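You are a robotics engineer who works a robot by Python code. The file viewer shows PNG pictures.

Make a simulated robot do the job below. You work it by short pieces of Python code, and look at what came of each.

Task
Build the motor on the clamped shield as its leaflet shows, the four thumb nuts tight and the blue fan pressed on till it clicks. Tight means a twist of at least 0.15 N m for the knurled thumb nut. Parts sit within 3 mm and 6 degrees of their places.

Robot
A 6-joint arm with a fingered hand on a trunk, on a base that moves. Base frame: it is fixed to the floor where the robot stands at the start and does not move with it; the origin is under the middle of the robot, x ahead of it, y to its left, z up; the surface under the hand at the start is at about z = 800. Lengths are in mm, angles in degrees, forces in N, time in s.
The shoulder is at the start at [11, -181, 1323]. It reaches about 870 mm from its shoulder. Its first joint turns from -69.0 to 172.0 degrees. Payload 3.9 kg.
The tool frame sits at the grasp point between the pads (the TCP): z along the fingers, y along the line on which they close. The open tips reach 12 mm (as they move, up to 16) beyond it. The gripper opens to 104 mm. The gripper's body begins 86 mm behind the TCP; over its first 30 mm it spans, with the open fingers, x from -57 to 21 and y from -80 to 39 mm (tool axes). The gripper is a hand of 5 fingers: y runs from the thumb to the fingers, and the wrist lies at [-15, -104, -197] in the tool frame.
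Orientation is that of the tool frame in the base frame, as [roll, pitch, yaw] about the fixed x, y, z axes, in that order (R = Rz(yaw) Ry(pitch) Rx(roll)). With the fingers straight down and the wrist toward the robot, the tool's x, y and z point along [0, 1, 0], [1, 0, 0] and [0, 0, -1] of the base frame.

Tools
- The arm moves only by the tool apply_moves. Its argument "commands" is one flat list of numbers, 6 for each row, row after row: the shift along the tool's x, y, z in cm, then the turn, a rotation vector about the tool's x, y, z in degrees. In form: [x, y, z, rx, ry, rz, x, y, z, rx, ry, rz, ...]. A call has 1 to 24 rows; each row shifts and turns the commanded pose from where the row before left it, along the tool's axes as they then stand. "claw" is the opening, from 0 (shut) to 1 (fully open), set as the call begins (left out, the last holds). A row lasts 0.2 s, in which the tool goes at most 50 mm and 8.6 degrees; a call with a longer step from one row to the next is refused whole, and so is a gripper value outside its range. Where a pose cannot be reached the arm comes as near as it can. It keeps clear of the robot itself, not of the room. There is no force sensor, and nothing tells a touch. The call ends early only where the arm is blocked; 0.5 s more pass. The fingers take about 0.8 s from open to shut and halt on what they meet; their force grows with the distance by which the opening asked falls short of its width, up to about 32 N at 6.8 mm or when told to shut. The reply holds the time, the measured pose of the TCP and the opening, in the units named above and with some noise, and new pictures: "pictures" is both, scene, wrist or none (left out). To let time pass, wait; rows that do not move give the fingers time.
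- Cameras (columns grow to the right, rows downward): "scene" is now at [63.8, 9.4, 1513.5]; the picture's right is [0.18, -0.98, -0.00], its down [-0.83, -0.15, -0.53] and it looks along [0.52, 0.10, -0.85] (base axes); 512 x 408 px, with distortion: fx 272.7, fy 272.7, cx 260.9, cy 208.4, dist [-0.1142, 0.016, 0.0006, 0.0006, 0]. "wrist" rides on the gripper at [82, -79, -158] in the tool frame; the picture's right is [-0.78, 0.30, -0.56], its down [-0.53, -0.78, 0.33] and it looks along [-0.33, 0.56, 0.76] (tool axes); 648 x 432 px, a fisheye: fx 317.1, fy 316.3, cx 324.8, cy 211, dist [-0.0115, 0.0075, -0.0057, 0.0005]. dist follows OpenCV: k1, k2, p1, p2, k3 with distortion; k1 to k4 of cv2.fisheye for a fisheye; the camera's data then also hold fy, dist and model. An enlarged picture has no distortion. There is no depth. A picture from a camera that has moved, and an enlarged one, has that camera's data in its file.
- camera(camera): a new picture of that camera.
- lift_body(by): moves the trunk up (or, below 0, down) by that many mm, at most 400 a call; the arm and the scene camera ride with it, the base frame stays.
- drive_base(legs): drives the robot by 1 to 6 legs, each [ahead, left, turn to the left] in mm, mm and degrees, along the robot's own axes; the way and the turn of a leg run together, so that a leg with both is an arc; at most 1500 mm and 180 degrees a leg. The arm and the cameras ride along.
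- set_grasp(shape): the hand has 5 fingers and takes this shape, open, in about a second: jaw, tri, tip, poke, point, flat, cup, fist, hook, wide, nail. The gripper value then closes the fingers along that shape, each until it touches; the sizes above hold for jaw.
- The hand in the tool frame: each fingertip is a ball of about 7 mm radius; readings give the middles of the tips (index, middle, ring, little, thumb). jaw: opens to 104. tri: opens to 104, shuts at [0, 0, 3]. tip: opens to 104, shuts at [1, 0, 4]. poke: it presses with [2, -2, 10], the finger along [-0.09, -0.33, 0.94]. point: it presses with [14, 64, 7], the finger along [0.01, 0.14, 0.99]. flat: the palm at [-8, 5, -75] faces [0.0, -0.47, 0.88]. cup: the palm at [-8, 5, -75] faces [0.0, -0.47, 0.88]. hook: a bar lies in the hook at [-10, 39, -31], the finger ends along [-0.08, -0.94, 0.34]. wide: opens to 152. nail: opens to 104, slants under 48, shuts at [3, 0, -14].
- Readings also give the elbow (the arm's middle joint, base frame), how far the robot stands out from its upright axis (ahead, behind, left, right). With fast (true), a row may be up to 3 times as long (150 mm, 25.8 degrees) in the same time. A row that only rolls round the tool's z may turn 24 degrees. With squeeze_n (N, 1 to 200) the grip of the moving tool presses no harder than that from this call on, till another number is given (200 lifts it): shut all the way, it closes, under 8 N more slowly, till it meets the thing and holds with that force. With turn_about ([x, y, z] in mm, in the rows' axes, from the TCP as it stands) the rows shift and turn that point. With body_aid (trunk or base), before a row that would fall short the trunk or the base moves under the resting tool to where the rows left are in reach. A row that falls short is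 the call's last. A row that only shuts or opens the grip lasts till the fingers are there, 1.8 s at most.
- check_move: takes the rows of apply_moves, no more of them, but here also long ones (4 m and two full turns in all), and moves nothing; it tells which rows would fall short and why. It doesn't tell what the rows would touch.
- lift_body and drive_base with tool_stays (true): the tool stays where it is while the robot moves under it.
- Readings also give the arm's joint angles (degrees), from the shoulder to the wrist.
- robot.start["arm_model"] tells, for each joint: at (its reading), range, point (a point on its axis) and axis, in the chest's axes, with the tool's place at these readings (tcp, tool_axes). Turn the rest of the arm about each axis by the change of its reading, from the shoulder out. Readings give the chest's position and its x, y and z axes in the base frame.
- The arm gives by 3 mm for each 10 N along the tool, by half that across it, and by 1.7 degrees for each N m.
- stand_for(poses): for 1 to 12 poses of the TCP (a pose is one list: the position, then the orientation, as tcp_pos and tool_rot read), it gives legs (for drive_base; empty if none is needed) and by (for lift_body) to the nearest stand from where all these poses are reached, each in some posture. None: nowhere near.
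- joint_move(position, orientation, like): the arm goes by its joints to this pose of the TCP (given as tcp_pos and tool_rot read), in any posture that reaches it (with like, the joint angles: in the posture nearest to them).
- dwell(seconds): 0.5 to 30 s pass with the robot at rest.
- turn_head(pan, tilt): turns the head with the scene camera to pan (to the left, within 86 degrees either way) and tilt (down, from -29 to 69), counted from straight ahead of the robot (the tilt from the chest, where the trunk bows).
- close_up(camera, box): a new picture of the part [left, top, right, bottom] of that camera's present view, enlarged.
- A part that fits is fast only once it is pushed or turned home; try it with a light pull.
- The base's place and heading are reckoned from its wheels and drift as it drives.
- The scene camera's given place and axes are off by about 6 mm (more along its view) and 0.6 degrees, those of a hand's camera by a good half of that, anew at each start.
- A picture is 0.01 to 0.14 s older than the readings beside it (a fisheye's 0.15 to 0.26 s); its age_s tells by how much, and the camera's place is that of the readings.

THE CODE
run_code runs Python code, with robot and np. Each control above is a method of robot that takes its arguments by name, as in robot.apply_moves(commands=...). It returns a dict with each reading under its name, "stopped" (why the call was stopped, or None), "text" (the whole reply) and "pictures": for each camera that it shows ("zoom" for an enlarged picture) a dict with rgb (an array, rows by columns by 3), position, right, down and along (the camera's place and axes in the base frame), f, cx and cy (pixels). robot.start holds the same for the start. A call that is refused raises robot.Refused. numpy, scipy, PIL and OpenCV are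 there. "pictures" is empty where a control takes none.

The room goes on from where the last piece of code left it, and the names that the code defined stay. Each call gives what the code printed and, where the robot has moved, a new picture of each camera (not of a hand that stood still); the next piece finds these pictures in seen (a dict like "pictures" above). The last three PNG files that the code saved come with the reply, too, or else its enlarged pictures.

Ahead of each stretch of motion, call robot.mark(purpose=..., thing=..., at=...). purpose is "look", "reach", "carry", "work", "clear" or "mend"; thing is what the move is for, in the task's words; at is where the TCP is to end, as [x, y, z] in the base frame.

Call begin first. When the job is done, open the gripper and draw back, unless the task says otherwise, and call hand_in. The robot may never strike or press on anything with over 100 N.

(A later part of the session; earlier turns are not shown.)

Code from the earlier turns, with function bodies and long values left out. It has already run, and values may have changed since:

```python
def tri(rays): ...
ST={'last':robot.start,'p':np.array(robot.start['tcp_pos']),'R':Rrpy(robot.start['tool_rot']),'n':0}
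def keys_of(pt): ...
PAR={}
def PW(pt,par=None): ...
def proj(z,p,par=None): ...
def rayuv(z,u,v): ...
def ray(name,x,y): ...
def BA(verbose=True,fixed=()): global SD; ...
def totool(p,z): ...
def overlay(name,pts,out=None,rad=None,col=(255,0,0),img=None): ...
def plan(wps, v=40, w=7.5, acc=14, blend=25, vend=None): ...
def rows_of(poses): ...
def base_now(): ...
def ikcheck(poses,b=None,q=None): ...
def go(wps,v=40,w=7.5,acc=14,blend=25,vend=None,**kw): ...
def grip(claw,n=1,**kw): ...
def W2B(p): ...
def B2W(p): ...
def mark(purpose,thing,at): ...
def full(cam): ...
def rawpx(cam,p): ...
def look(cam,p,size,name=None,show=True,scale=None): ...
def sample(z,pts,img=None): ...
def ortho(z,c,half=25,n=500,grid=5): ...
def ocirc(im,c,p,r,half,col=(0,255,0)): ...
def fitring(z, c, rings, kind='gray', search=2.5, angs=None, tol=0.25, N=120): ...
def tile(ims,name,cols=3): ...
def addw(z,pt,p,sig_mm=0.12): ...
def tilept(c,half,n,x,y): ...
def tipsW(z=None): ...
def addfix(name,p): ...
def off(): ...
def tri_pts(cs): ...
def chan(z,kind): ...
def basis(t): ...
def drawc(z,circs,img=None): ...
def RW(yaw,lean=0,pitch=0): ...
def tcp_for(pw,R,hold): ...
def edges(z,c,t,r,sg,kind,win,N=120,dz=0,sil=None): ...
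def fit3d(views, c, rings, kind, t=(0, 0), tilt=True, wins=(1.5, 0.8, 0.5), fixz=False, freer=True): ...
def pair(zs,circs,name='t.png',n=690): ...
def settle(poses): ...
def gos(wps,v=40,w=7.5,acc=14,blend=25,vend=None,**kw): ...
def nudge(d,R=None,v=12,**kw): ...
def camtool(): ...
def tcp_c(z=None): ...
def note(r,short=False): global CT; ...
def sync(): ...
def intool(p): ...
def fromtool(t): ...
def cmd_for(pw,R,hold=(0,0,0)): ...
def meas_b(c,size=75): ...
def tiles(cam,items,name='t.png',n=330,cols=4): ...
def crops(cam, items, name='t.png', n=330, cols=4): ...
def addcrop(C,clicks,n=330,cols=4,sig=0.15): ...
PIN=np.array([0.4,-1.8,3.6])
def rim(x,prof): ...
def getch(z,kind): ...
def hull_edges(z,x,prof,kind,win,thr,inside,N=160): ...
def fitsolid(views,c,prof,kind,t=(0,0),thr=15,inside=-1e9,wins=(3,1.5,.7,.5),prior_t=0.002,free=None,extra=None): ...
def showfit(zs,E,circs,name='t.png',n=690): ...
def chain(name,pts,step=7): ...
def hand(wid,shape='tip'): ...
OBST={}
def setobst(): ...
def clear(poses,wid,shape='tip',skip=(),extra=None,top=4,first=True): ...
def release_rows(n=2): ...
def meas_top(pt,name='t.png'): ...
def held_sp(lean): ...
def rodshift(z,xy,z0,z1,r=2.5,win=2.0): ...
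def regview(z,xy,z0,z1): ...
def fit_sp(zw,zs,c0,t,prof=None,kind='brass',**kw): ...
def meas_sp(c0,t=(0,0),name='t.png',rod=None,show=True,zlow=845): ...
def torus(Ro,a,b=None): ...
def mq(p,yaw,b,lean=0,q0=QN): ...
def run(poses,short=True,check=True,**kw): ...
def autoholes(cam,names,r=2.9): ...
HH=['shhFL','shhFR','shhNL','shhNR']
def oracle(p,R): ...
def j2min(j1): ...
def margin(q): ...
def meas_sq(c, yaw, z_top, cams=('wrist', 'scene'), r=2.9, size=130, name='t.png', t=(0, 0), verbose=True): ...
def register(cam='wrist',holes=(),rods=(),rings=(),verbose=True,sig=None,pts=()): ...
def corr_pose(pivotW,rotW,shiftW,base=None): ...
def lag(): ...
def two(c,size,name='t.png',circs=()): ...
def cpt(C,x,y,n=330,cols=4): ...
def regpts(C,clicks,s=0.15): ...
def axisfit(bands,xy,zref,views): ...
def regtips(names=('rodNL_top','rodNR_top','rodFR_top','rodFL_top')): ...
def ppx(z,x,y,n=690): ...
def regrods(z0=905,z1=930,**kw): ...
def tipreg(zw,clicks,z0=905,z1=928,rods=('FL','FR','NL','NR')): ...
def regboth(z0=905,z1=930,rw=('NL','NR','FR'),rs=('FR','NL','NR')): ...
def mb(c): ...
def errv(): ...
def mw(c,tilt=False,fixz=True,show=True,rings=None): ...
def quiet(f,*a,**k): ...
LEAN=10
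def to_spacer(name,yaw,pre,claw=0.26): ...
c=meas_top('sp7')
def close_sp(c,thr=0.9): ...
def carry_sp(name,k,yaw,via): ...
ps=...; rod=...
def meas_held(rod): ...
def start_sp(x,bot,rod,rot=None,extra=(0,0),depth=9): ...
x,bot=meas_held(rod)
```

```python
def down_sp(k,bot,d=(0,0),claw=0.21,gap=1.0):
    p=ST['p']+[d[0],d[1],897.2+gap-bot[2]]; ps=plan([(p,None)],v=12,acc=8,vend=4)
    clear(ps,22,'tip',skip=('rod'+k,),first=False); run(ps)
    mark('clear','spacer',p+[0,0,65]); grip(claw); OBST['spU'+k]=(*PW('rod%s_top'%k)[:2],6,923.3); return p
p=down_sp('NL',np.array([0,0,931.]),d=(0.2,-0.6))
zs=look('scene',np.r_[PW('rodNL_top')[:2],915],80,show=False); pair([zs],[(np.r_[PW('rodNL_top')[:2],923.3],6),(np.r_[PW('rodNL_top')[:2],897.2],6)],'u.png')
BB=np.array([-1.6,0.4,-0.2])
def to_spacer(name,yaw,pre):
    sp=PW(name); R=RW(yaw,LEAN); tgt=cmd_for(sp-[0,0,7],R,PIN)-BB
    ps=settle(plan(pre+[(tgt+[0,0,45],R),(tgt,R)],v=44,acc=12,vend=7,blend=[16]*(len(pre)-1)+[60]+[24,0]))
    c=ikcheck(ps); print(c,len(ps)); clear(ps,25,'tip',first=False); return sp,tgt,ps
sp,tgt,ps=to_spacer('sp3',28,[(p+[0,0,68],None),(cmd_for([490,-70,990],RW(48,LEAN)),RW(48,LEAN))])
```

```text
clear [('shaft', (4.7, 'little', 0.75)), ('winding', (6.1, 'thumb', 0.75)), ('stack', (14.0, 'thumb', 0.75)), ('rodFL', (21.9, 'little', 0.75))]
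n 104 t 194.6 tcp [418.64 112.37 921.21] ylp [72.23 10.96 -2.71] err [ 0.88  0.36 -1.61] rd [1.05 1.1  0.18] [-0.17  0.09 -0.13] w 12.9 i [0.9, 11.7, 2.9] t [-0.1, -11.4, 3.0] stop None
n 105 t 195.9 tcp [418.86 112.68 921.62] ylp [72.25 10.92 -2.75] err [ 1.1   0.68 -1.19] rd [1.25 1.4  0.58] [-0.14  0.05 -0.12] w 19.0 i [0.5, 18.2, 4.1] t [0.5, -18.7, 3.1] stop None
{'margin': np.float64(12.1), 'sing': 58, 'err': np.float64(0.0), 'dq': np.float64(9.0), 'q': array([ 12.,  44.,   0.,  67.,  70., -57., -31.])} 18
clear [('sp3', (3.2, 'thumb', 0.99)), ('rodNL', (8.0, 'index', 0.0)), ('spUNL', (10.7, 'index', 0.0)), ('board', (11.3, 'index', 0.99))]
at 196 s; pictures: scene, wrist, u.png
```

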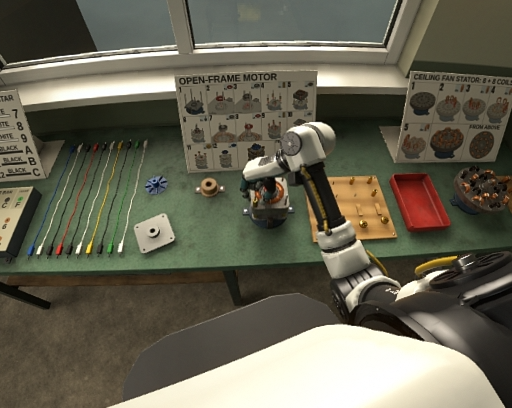

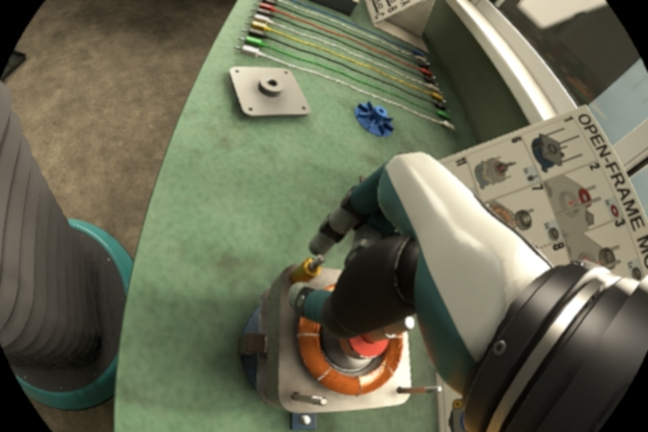

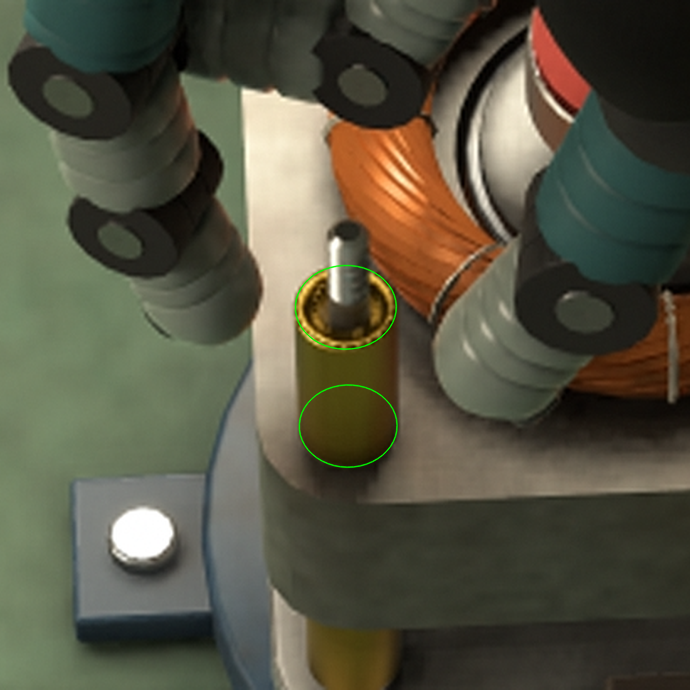

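```python
mark('reach','spacer',tgt); run(ps,claw=0.26)
c=meas_top('sp3'); print(intool(c-[0,0,7])-PIN)
```

```text
n 106 t 200.3 tcp [ 545.22 -203.59  834.29] ylp [27.57  9.85 -0.13] err [-0.05 -2.52  0.27] rd [ 0.24 -2.63  0.07] [-0.08 -0.18 -0.32] w 24.5 i [0.3, 21.2, 4.3] t [-0.8, -20.9, 2.9] stop None
(array([ 542.15, -200.9 ,  837.15]), array([-0., -0.]), array([6.98, 4.76]), 0.48) [-0.88 -1.23  0.  ] pinch off [-2.26  1.69  6.34]
[ 2.39 -1.22  1.08]
at 200 s; pictures: scene, wrist, t.png
```

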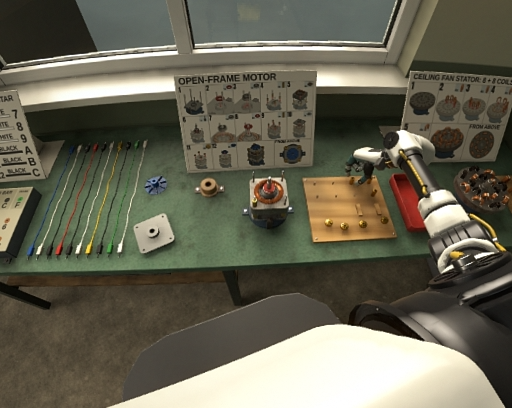

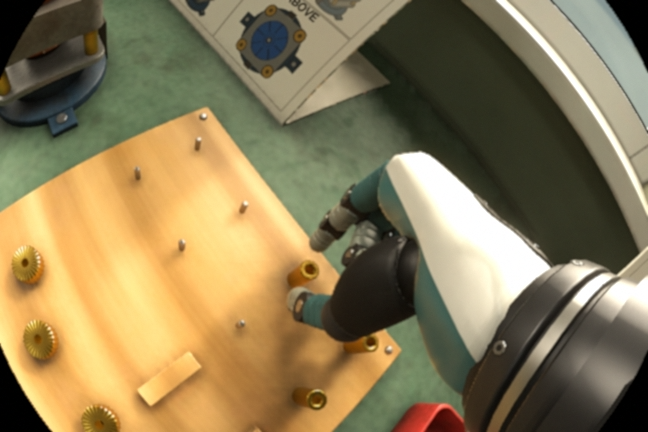

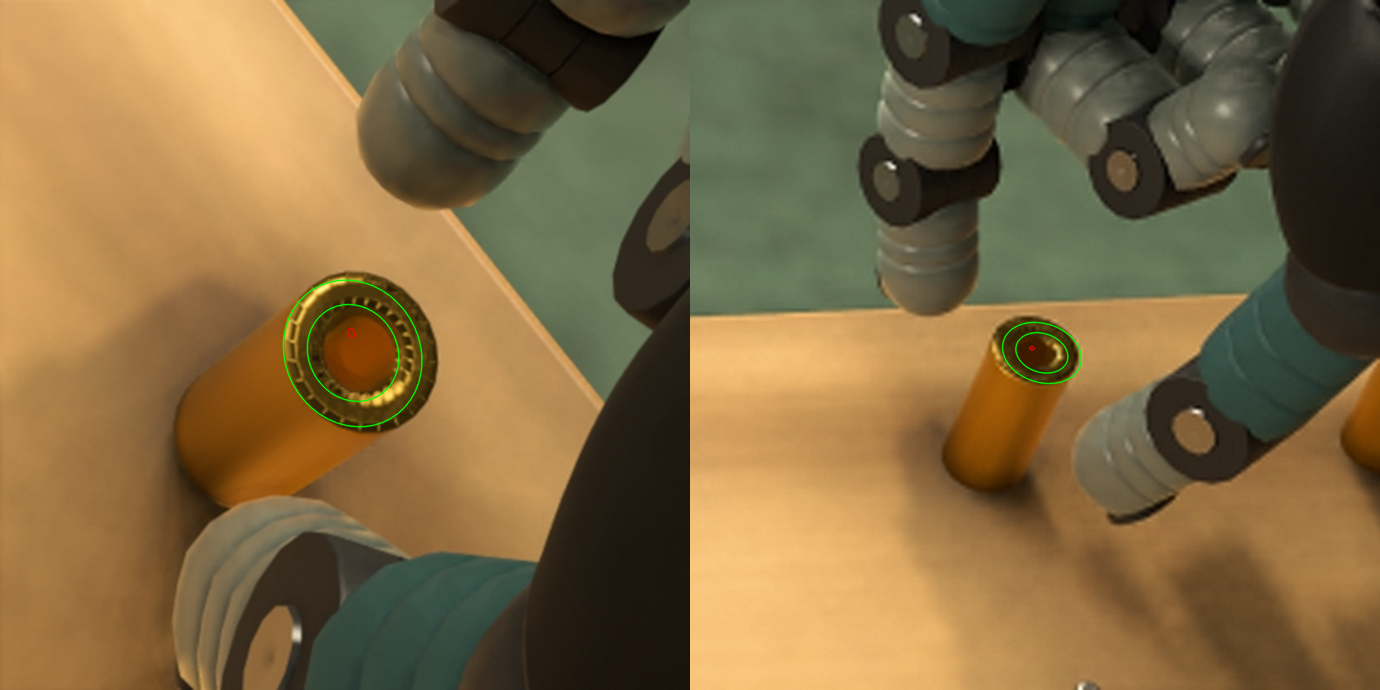

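```python
def lastpair(pt,sw=50,ss=90):
    p=PW(pt) if isinstance(pt,str) else pt
    return look('wrist',p,sw,show=False),look('scene',p,ss,show=False)
zw,zs=lastpair('sp3'); o,d=ppx(zw,361,351); c=o+d*(837.15-o[2])/d[2]; print(c,intool(c-[0,0,7])-PIN)
BB=np.array([-0.8,-0.3,0])
close_sp(c)
mark('carry','spacer',cmd_for(PW('rodFL_top')-[0,0,23],RW(55,LEAN),PIN))
rod,R,ps=carry_sp('sp3','FL',55,[(cmd_for([512,-70,975],RW(42,LEAN)),RW(42,LEAN)),(cmd_for([502,85,990],RW(53,LEAN)),RW(53,LEAN))])
```

```text
[ 542.73 -201.23  837.15] [ 1.84 -0.85  0.99]
n 107 t 201.0 tcp [ 543.2  -202.28  834.54] ylp [27.49  9.78 -0.13] err [-0.56 -2.44  0.51] rd [-0.46 -1.86 -1.03] [-0.13 -0.21 -0.4 ] w 22.0 i [1.7, 15.4, 2.8] t [0.5, -15.8, 2.5] stop None
n 108 t 202.4 tcp [ 543.01 -202.36  834.18] ylp [27.47  9.81 -0.11] err [-0.75 -2.52  0.15] rd [-0.66 -1.96 -1.33] [-0.12 -0.18 -0.41] w 9.3 i [1.0, 9.9, 3.7] t [0.2, -12.5, 2.4] stop None
{'margin': np.float64(18.6), 'sing': 59, 'err': np.float64(0.0), 'dq': np.float64(8.3), 'q': array([ 24.,  10.,   0., 102.,  38., -96., -21.])} 16
clear [('rodFL', (8.0, 'held', 0.97)), ('rodFR', (23.2, 'held', 0.7)), ('shaft', (25.5, 'thumb', 0.97)), ('winding', (41.6, 'held', 0.98))]
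at 202 s; pictures: scene, wrist, 1128_zoom.png, 1129_zoom.png
```

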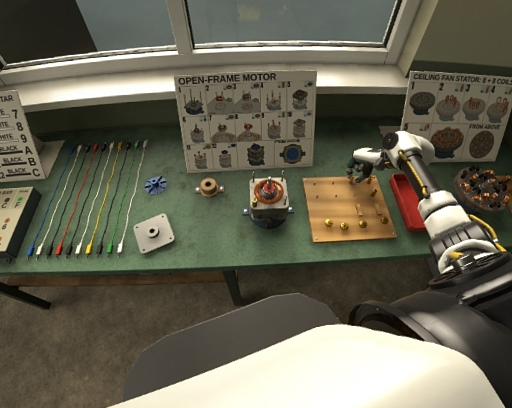

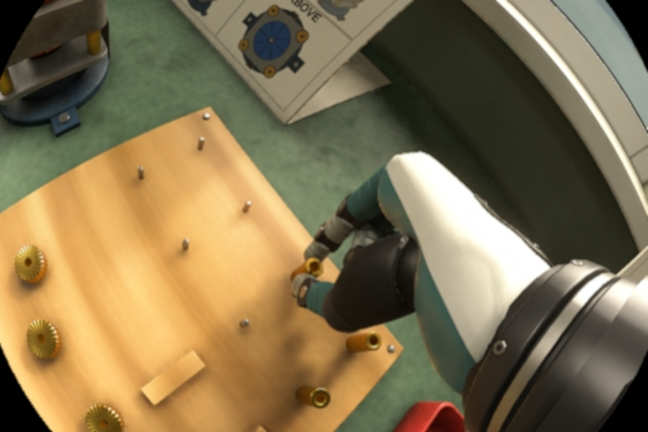

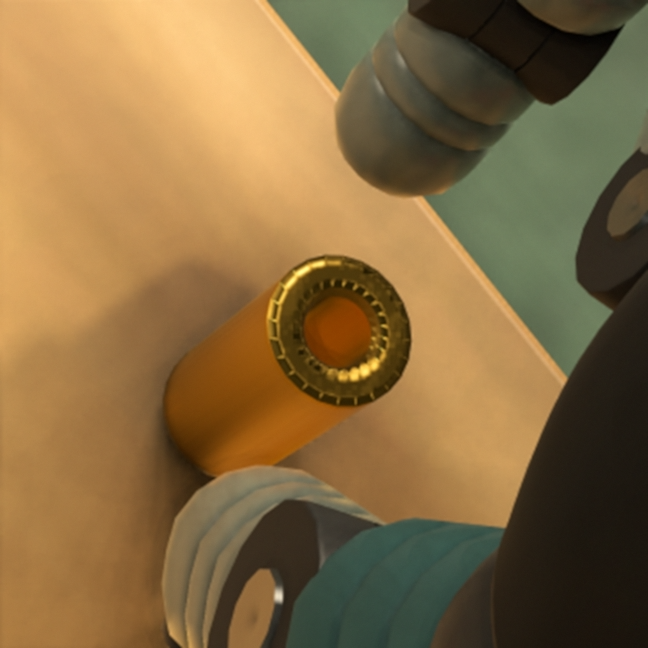

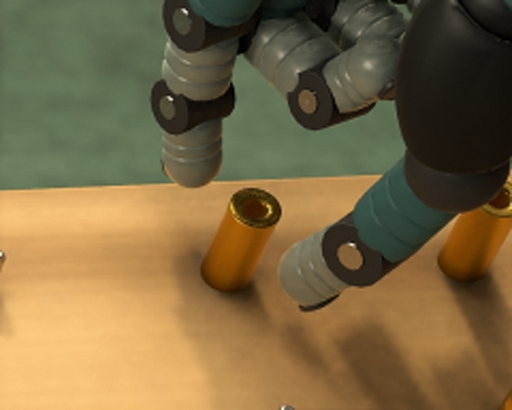

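```python
zw,zs=lastpair('sp3'); pair([zw,zs],[(fromtool(PIN)+[0,0,7],5.6)])
```

```text
at 202 s; pictures: t.png
```

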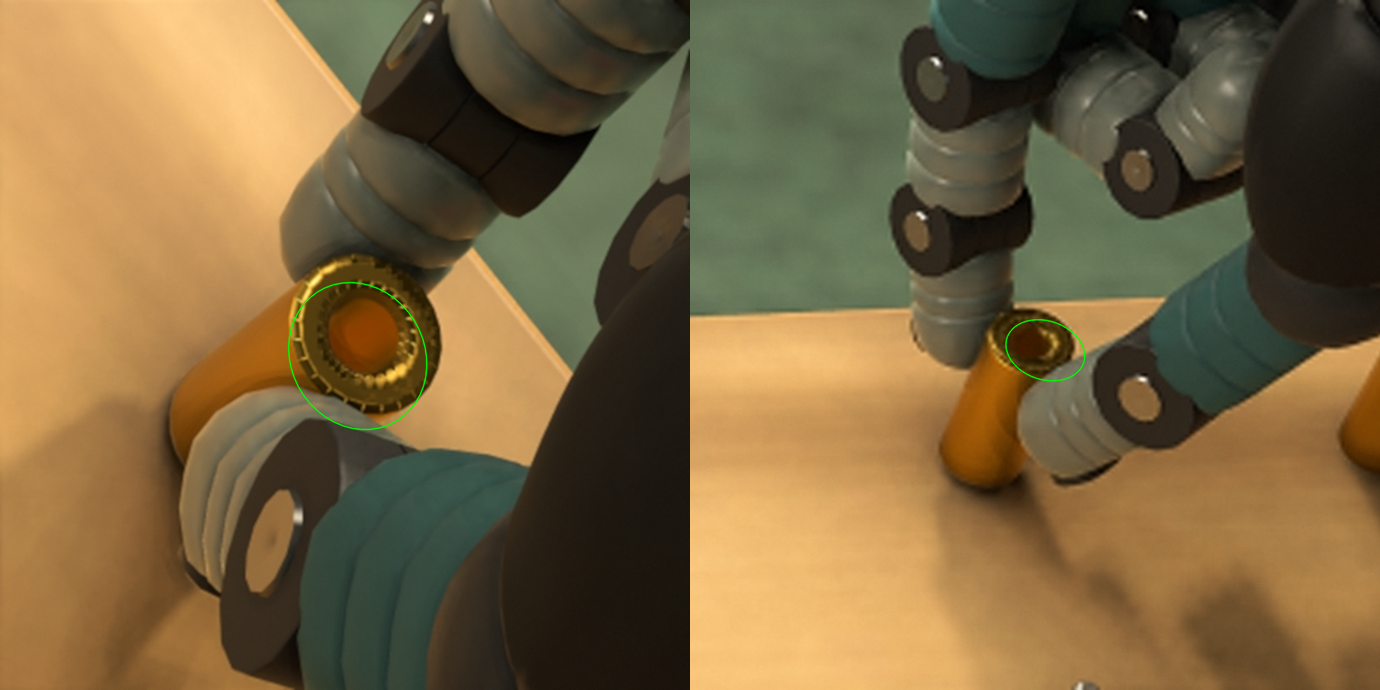

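```python
run(ps); OBST.pop('sp3')
def regboth(z0=905,z1=930,rw=('NL','NR','FR'),rs=('FR','NL','NR'),hw=HH):
    zz=lambda k:(k,926,937) if 'spU'+k in OBST else (k,z0,z1)
    register('scene',hw,[zz(k) for k in rs],verbose=False)
    register('wrist',hw,[zz(k) for k in rw],sig=[1.2,1.2,1.2,.15,.15,.15],verbose=False)
x,bot=meas_held(rod)
```

```text
n 109 t 206.0 tcp [499.69 114.62 968.58] ylp [54.5   9.86 -0.08] err [ 0.97 -0.72 -1.74] rd [ 0.68  0.17 -1.72] [-0.02 -0.15 -0.38] w 9.2 i [1.0, 9.9, 3.7] t [0.2, -12.5, 2.4] stop None
reg scene [ 0.1   0.32 -0.03  0.01 -0.01  0.  ] res [ 0.13 -0.01  0.02 -0.17  0.27 -0.06  0.05  0.09 -0.36  1.17 -0.03]
reg wrist [-0.1   0.74  0.61  0.09 -0.06  0.02] res [-0.04 -0.16 -0.01 -0.15  0.03  0.13  0.16 -0.02  0.46  0.42 -0.09]
  rod shift wrist -0.2 24.8
  rod shift scene 0.0 60.6
top [500.59 117.01 971.82  -1.     2.33] [104, 125] 0.89 bottom [499.52 116.55 945.45] tool [ 1.12  1.51 -3.09] off [1.96 1.27 5.81] wrist corr [-0.02  0.55  0.86]
at 206 s; pictures: scene, wrist, t.png
```

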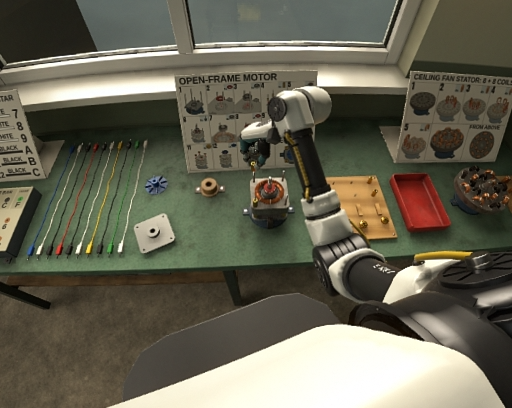

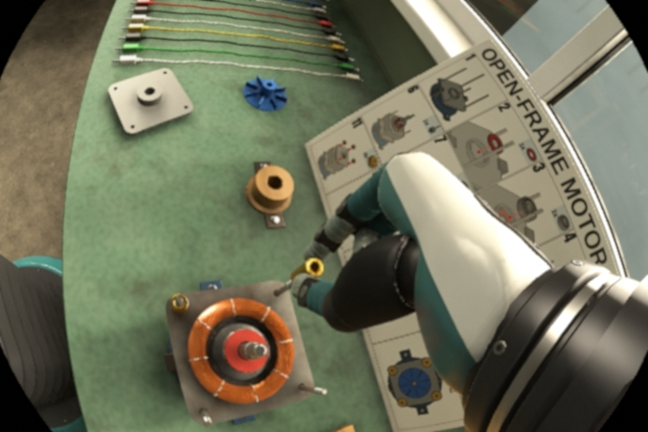

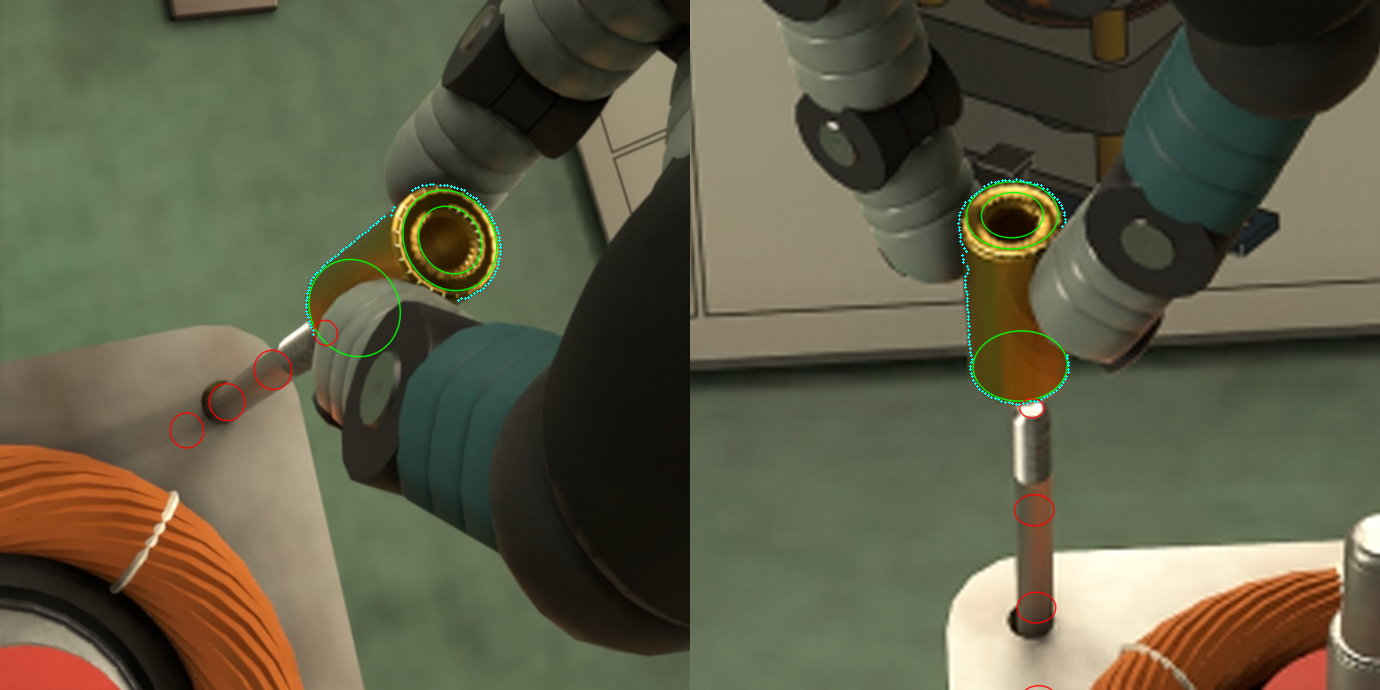

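```python
start_sp(x,bot,rod,rot=(0.9,-1.8),extra=(0.15,0))
x,bot=meas_held(rod)
```

```text
n 110 t 207.4 tcp [496.76 114.56 953.98] ylp [54.71  8.92 -1.65] err [ 0.57  0.87 -1.52] rd [ 2.11  1.3  -1.4 ] [-0.19 -0.02 -0.43] w 9.2 i [1.0, 9.9, 3.7] t [0.2, -12.5, 2.4] stop None
reg scene [ 0.15  0.29 -0.03  0.01 -0.01  0.01] res [ 0.11 -0.01  0.12 -0.1   0.21 -0.04  0.    0.06 -0.21  0.47  0.15]
reg wrist [ 1.01 -0.23  0.7   0.07  0.01  0.08] res [-0.12 -0.11 -0.01 -0.07 -0.01  0.07  0.06 -0.05  0.05  0.23 -0.16]
  no rod in wrist None
  rod shift scene -0.05 107.6
top [496.28 115.82 958.48  -1.34  -2.42] [104, 124] 0.7 bottom [497.4  115.2  932.12] tool [ 1.73 -0.09 -4.29] off [-0.16 -0.08 -7.52] wrist corr [ 1.01 -0.23 -0.42]
at 207 s; pictures: scene, wrist, t.png
```

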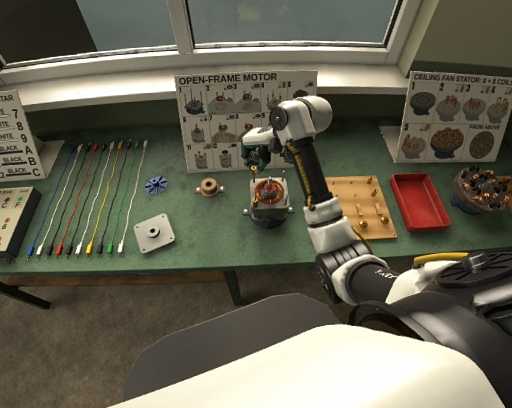

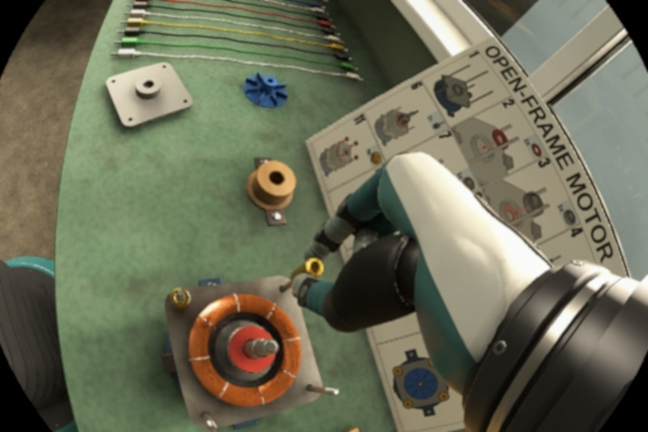

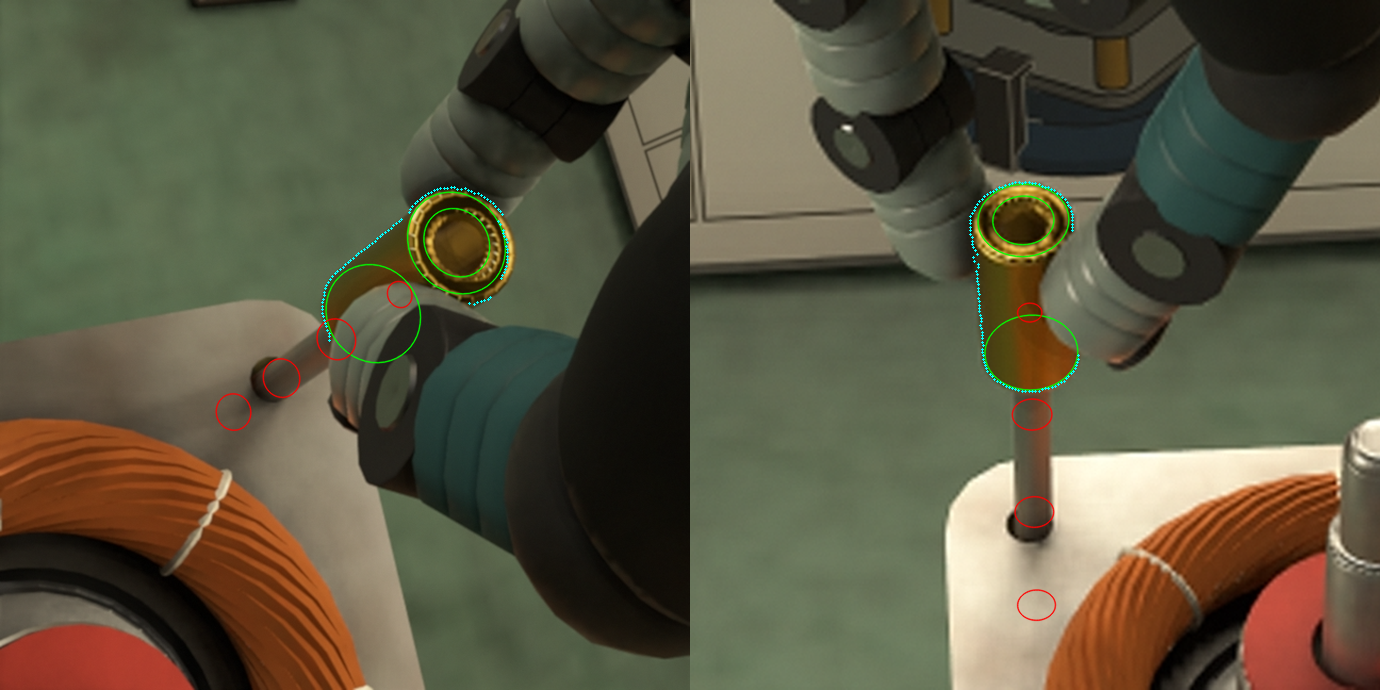

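```python
p=down_sp('FL',np.array([0,0,931.]),d=(0.3,-0.2),claw=0.19,gap=2.0)
zs=look('scene',np.r_[PW('rodFL_top')[:2],915],80,show=False)
g=np.array([543.2,-259.8,837.15]); z2=look('scene',g,90,show=False)
pair([zs,z2],[(np.r_[PW('rodFL_top')[:2],923.3],6),(np.r_[PW('rodFL_top')[:2],897.2],6),(g,6),(PW('sp8'),6)],'u.png')
print(keys_of('sp4'))
```

```text
clear [('winding', (3.7, 'thumb', 0.75)), ('shaft', (4.0, 'thumb', 0.75)), ('brgU', (9.0, 'thumb', 0.75)), ('stack', (15.2, 'thumb', 0.75))]
n 111 t 208.6 tcp [498.27 114.32 921.96] ylp [54.76  9.08 -1.61] err [ 1.78  0.82 -1.74] rd [ 1.21  0.5  -2.1 ] [-0.13  0.13 -0.37] w 9.2 i [1.0, 9.9, 3.7] t [0.2, -12.5, 2.4] stop None
n 112 t 209.9 tcp [498.26 114.43 922.21] ylp [54.75  9.06 -1.64] err [ 1.77  0.93 -1.49] rd [ 1.21  0.6  -1.7 ] [-0.12  0.1  -0.39] w 21.1 i [-0.1, 17.0, 3.4] t [-0.3, -16.7, 3.5] stop None
('xy:sp4', 'z:sp')
at 210 s; pictures: scene, wrist, u.png
```

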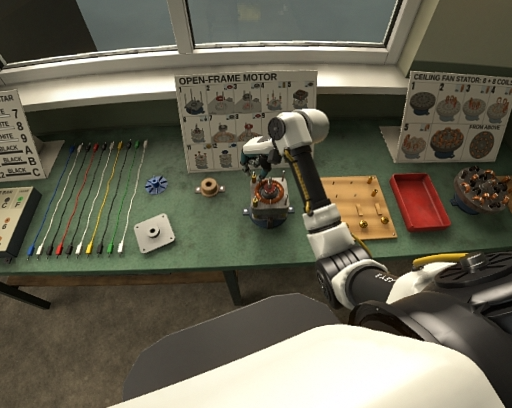

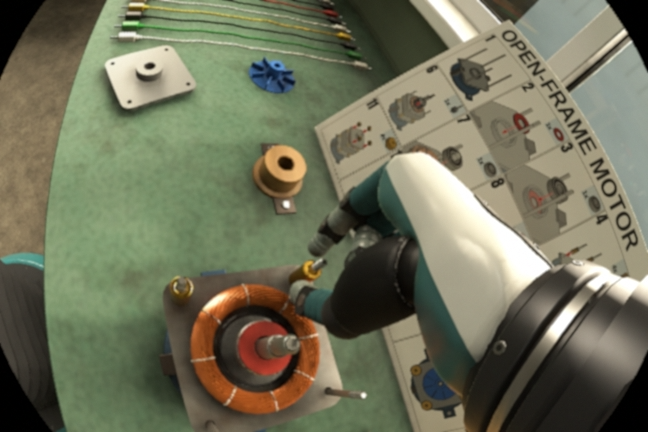

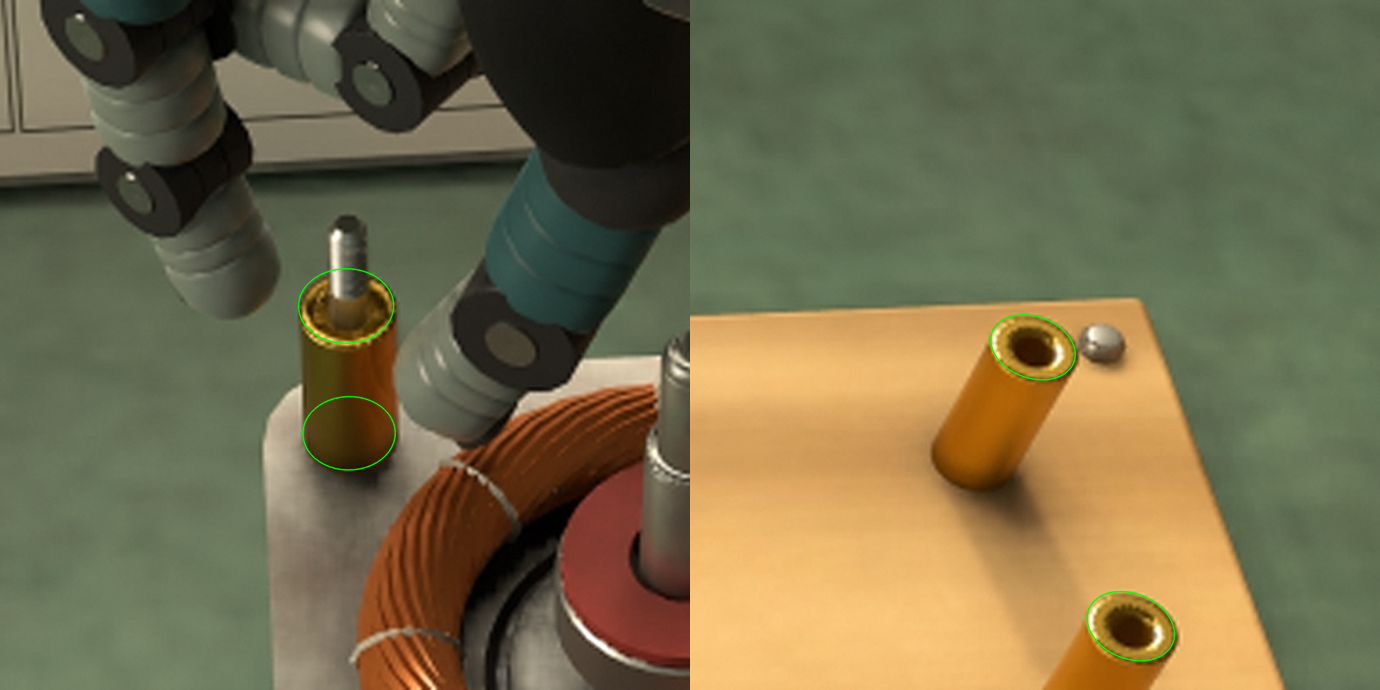

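```python
PAR['xy:sp4']=np.array([543.2,-259.8])
sp,tgt,ps=to_spacer('sp4',15,[(p+[1,1,64],None),(cmd_for([525,-80,985],RW(36,LEAN)),RW(36,LEAN))])
mark('reach','spacer',tgt); run(ps,claw=0.26)
c=meas_top('sp4'); print(intool(c-[0,0,7])-PIN)
```

```text
{'margin': np.float64(17.9), 'sing': 52, 'err': np.float64(0.0), 'dq': np.float64(8.6), 'q': array([  9.,  49.,   0.,  65.,  71., -49., -22.])} 18
clear [('sp4', (3.6, 'thumb', 0.96)), ('shaft', (7.5, 'thumb', 0.0)), ('rodFL', (9.5, 'index', 0.0)), ('board', (11.1, 'index', 0.99))]
n 113 t 213.9 tcp [ 541.89 -262.63  834.64] ylp [14.33  9.81  0.05] err [-2.54 -1.67  0.81] rd [-2.43 -1.44 -0.43] [-0.19 -0.   -0.53] w 26.0 i [0.4, 20.4, 4.7] t [-0.3, -21.4, 3.1] stop None
(array([ 544.51, -260.31,  837.15]), array([-0., -0.]), array([5.35, 4.4 ]), 0.44) [ 1.31 -0.51  0.  ] pinch off [3.24 0.86 5.99]
[-0.15  3.35  1.  ]
at 214 s; pictures: scene, wrist, t.png
```

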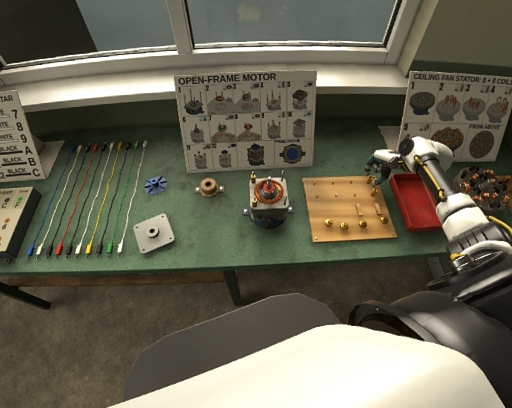

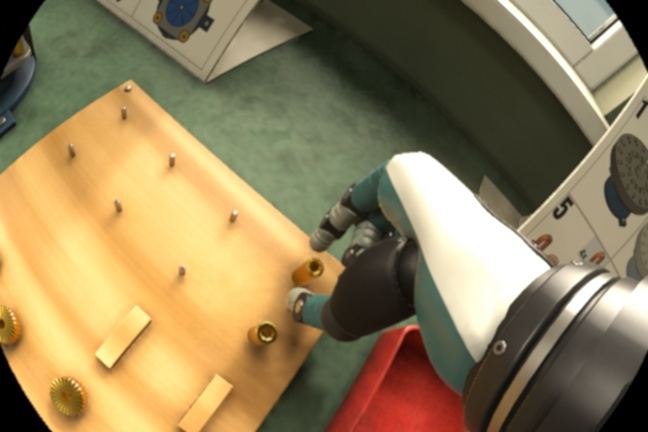

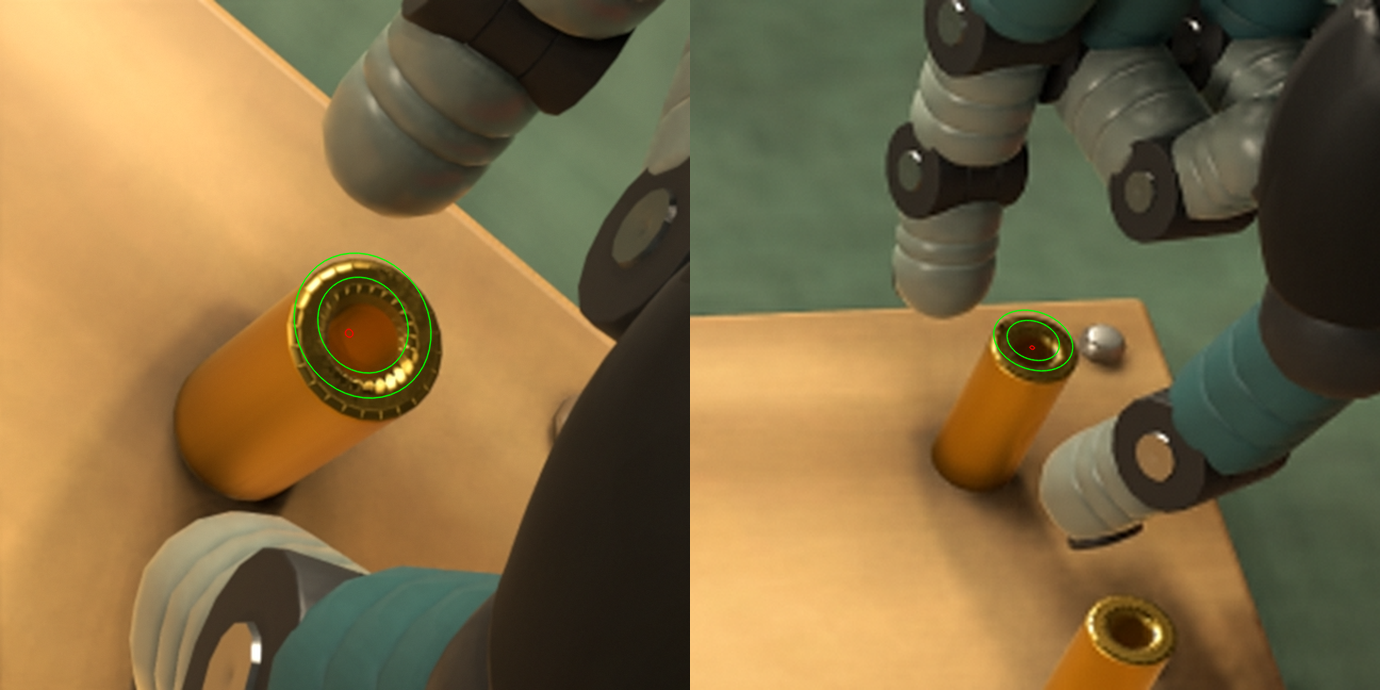

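```python
zw,zs=lastpair('sp4'); o,d=ppx(zw,365,339); c=o+d*(837.5-o[2])/d[2]; print(c,intool(c-[0,0,7])-PIN)
d=ST['Rm']@(intool(c-[0,0,7])-PIN-[0,0.8,0]); d[2]=0; print(d)
run([(ST['p']+d*0.85,ST['R'])],check=False,claw=0.2); grip(0,squeeze_n=6)
mark('carry','spacer',cmd_for(PW('rodFR_top')-[0,0,23],RW(42,LEAN),PIN))
rod,R,ps=carry_sp('sp4','FR',42,[(cmd_for([518,-100,965],RW(30,LEAN)),RW(30,LEAN)),(cmd_for([501,12,982],RW(41,LEAN)),RW(41,LEAN))])
zw,zs=lastpair('sp4'); pair([zw,zs],[(fromtool(PIN)+[0,0,7],5.6)])
```

```text
[ 543.5  -261.03  837.5 ] [-0.53  2.19  0.58]
[ 1.45 -0.06  0.  ]
n 114 t 214.6 tcp [ 544.7  -263.56  834.26] ylp [14.35  9.86  0.06] err [-0.96 -2.55  0.43] rd [-1.96 -2.19 -0.43] [-0.15  0.03 -0.51] w 24.0 i [0.9, 14.3, 2.2] t [-0.7, -14.5, 1.7] stop None
n 115 t 216.1 tcp [ 544.59 -263.45  834.35] ylp [14.34  9.87  0.06] err [-1.07 -2.44  0.52] rd [-2.06 -2.19 -0.33] [-0.14  0.02 -0.52] w 10.7 i [1.1, 11.2, 2.9] t [0.5, -12.2, 2.9] stop None
{'margin': np.float64(27.9), 'sing': 53, 'err': np.float64(0.0), 'dq': np.float64(7.6), 'q': array([ 15.,  25.,   0., 109.,  45., -87.,  -7.])} 15
clear [('rodFR', (8.0, 'held', 0.97)), ('winding', (41.7, 'held', 0.98)), ('shaft', (44.1, 'thumb', 0.98)), ('sp8', (45.9, 'thumb', 0.0))]
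at 216 s; pictures: scene, wrist, t.png
```

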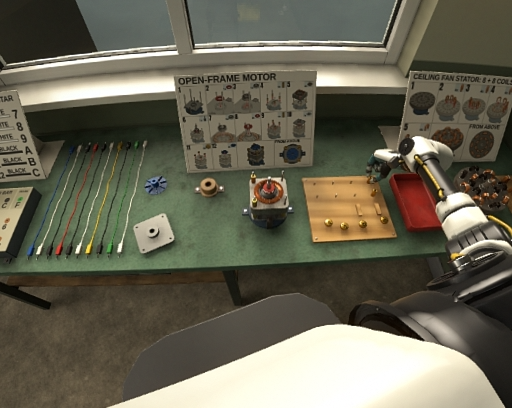

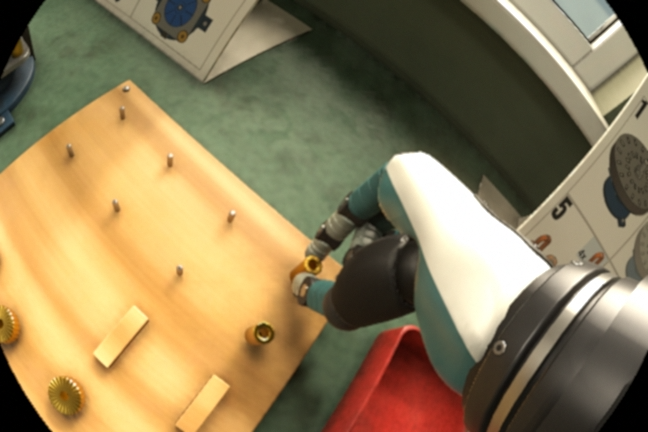

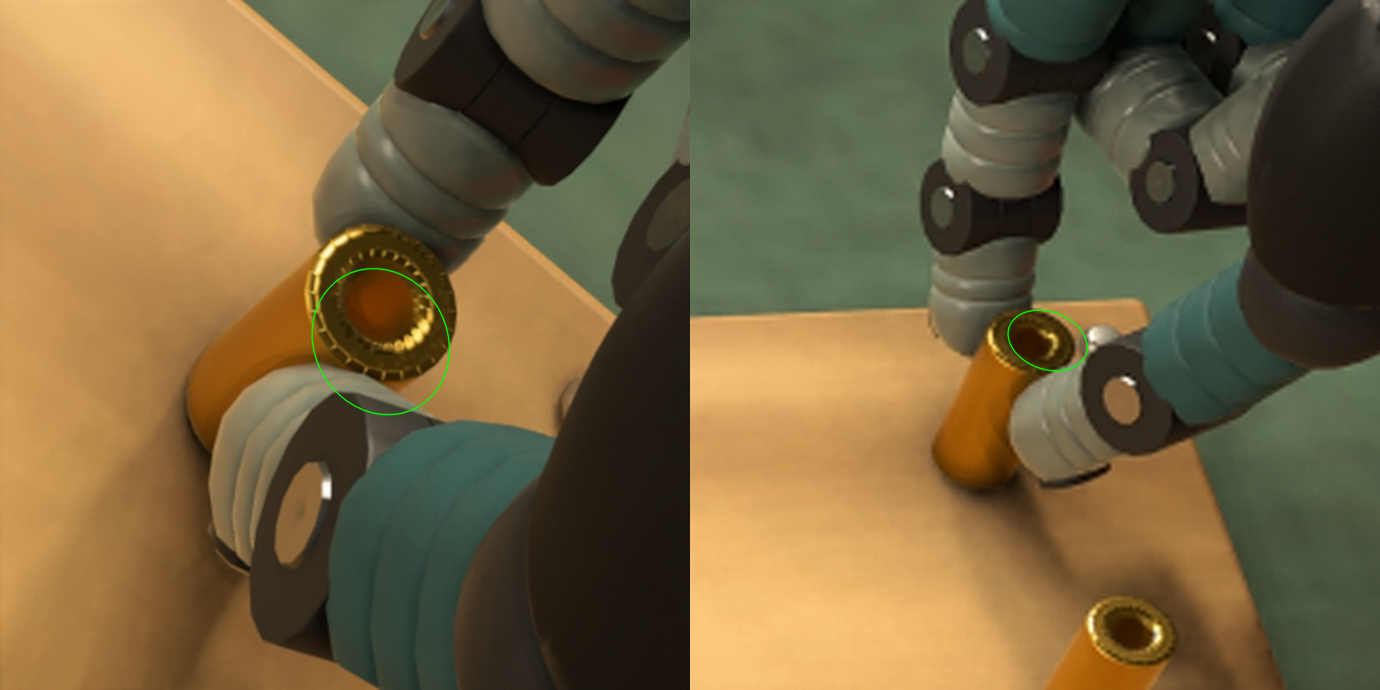

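```python
run(ps); OBST.pop('sp4')
x,bot=meas_held(rod)
```

```text
n 116 t 219.5 tcp [499.94  33.33 969.38] ylp [41.62  9.72 -0.  ] err [ 1.1  -1.57 -0.94] rd [ 1.66 -1.61  0.08] [-0.2  -0.18 -0.25] w 10.7 i [1.1, 11.2, 2.9] t [-0.6, -10.9, 3.0] stop None
reg scene [ 0.11  0.09  0.01  0.02 -0.01  0.01] res [ 0.   -0.03 -0.12 -0.03  0.07  0.03 -0.19  0.1   0.11 -0.8   0.52]
reg wrist [-0.52  1.02  0.64  0.11 -0.02  0.02] res [-0.11 -0.11 -0.03 -0.17  0.08  0.16  0.08 -0.07  0.12 -0.07  0.04]
  rod shift wrist -0.25 46.1
  rod shift scene 0.0 47.7
top [496.95  35.45 974.3    3.57  -4.72] [77, 91] 0.65 bottom [499.12  37.1  948.04] tool [ 4.2  -1.89 -4.27] off [1.41 1.8  8.4 ] wrist corr [-0.48  0.78 -0.12]
at 220 s; pictures: scene, wrist, t.png
```

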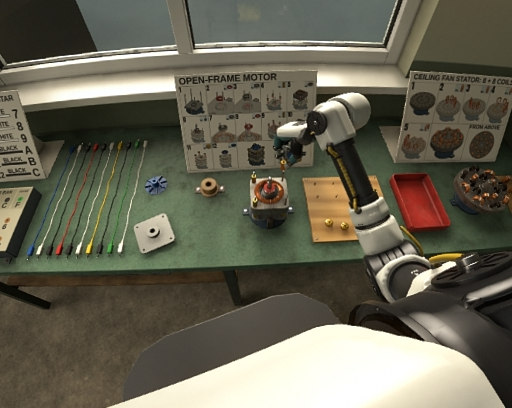

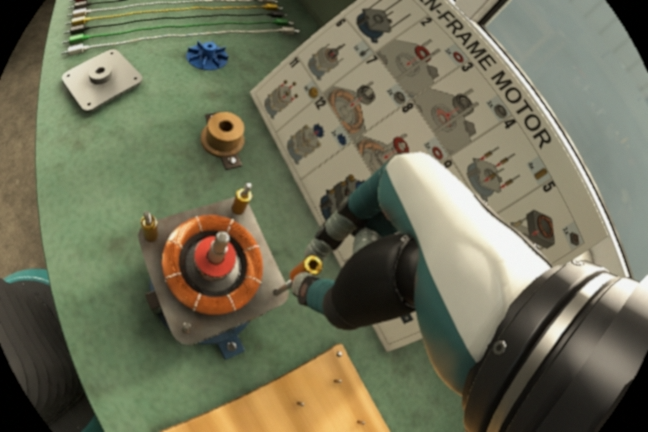

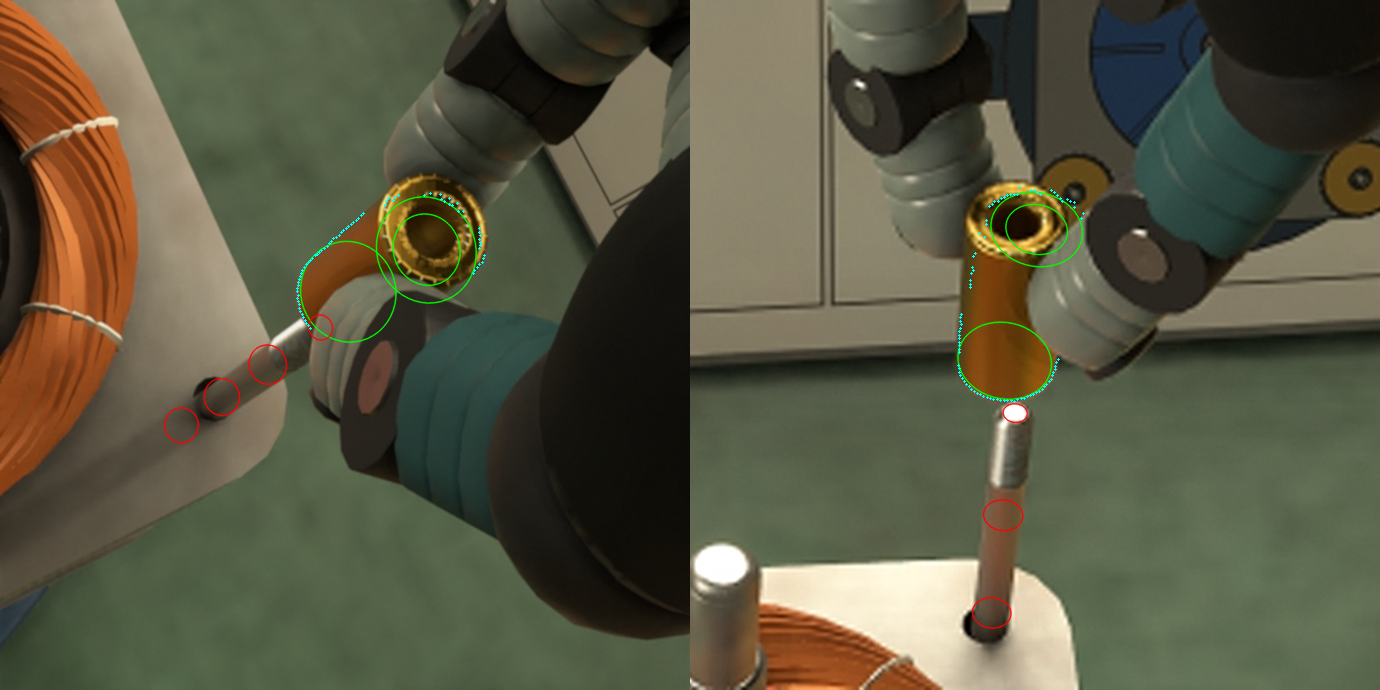

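```python
def refit(clw,cls,rod,c0):
    zw=look('wrist',c0-[0,0,25],75,show=False);zs=look('scene',c0-[0,0,22],78,show=False)
    top,e=tri([ppx(zw,*clw),ppx(zs,*cls)]); print(top,e)
    return meas_sp(top,rod=rod,zlow=902)
x,bot=refit((434,229),(1016,217),rod,fromtool(PIN)+[0,0,7])
```

```text
[499.68  37.45 973.36] [0.1, 0.1]
  rod shift wrist 0.15 38.6
  rod shift scene 0.0 48.0
top [499.6   37.18 973.9   -0.51   0.89] [114, 116] 0.74 bottom [499.19  36.94 947.5 ] tool [ 3.66  1.24 -3.96] off [1.48 1.65 7.86] wrist corr [-0.5   0.92  0.4 ]
at 220 s; pictures: t.png
```

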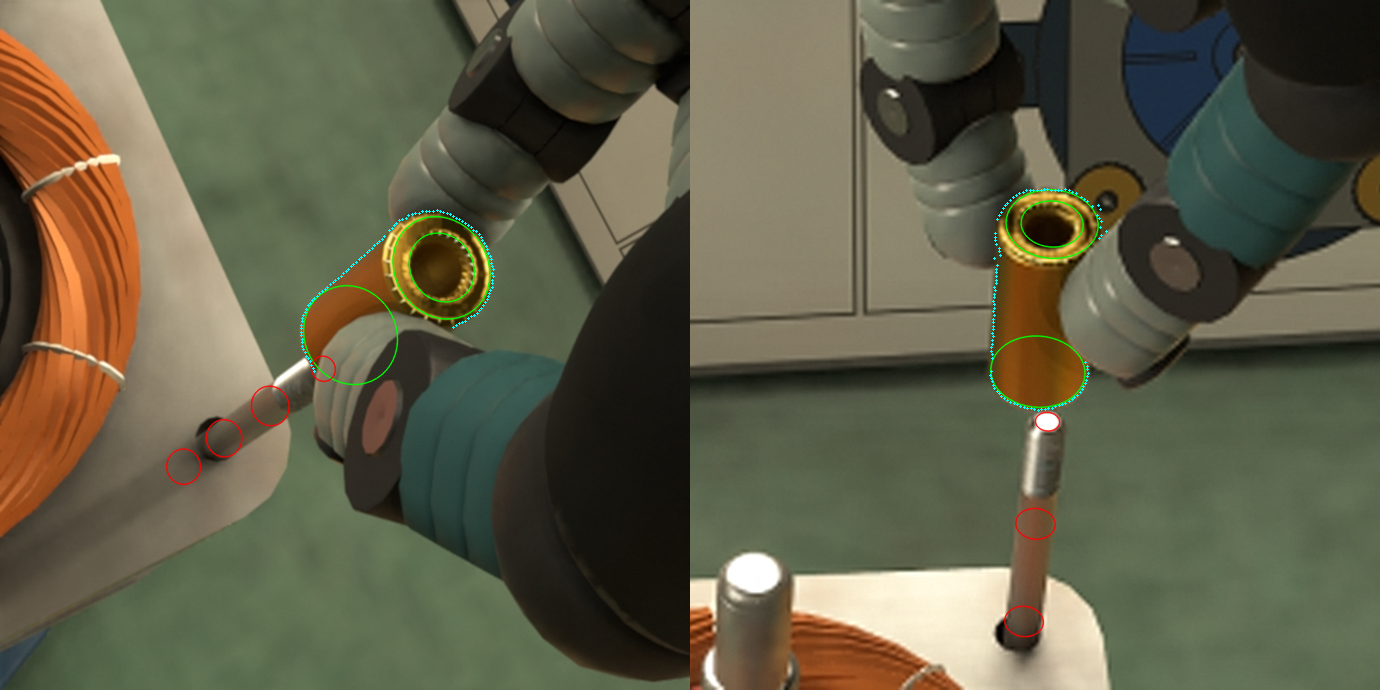

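```python
start_sp(x,bot,rod,rot=(0.5,-0.5),extra=(0.1,-0.5))
x,bot=meas_sp(np.r_[rod[:2],957],rod=rod,zlow=902)
```

```text
n 117 t 221.0 tcp [497.94  31.05 953.62] ylp [41.63  9.83 -0.76] err [ 0.67 -1.51  0.18] rd [ 0.53 -0.26 -0.24] [-0.13 -0.18 -0.37] w 10.9 i [1.1, 11.2, 2.9] t [-0.6, -10.9, 3.0] stop None
  no rod in wrist None
  rod shift scene 0.45 53.4
top [500.36  34.62 953.66  -0.36  -0.04] [114, 118] 0.75 bottom [500.38  34.46 927.26] tool [0.89 3.11 0.15] off [  2.67  -0.84 -12.38] wrist corr [ 0.    0.   -0.06]
at 221 s; pictures: scene, wrist, t.png
```

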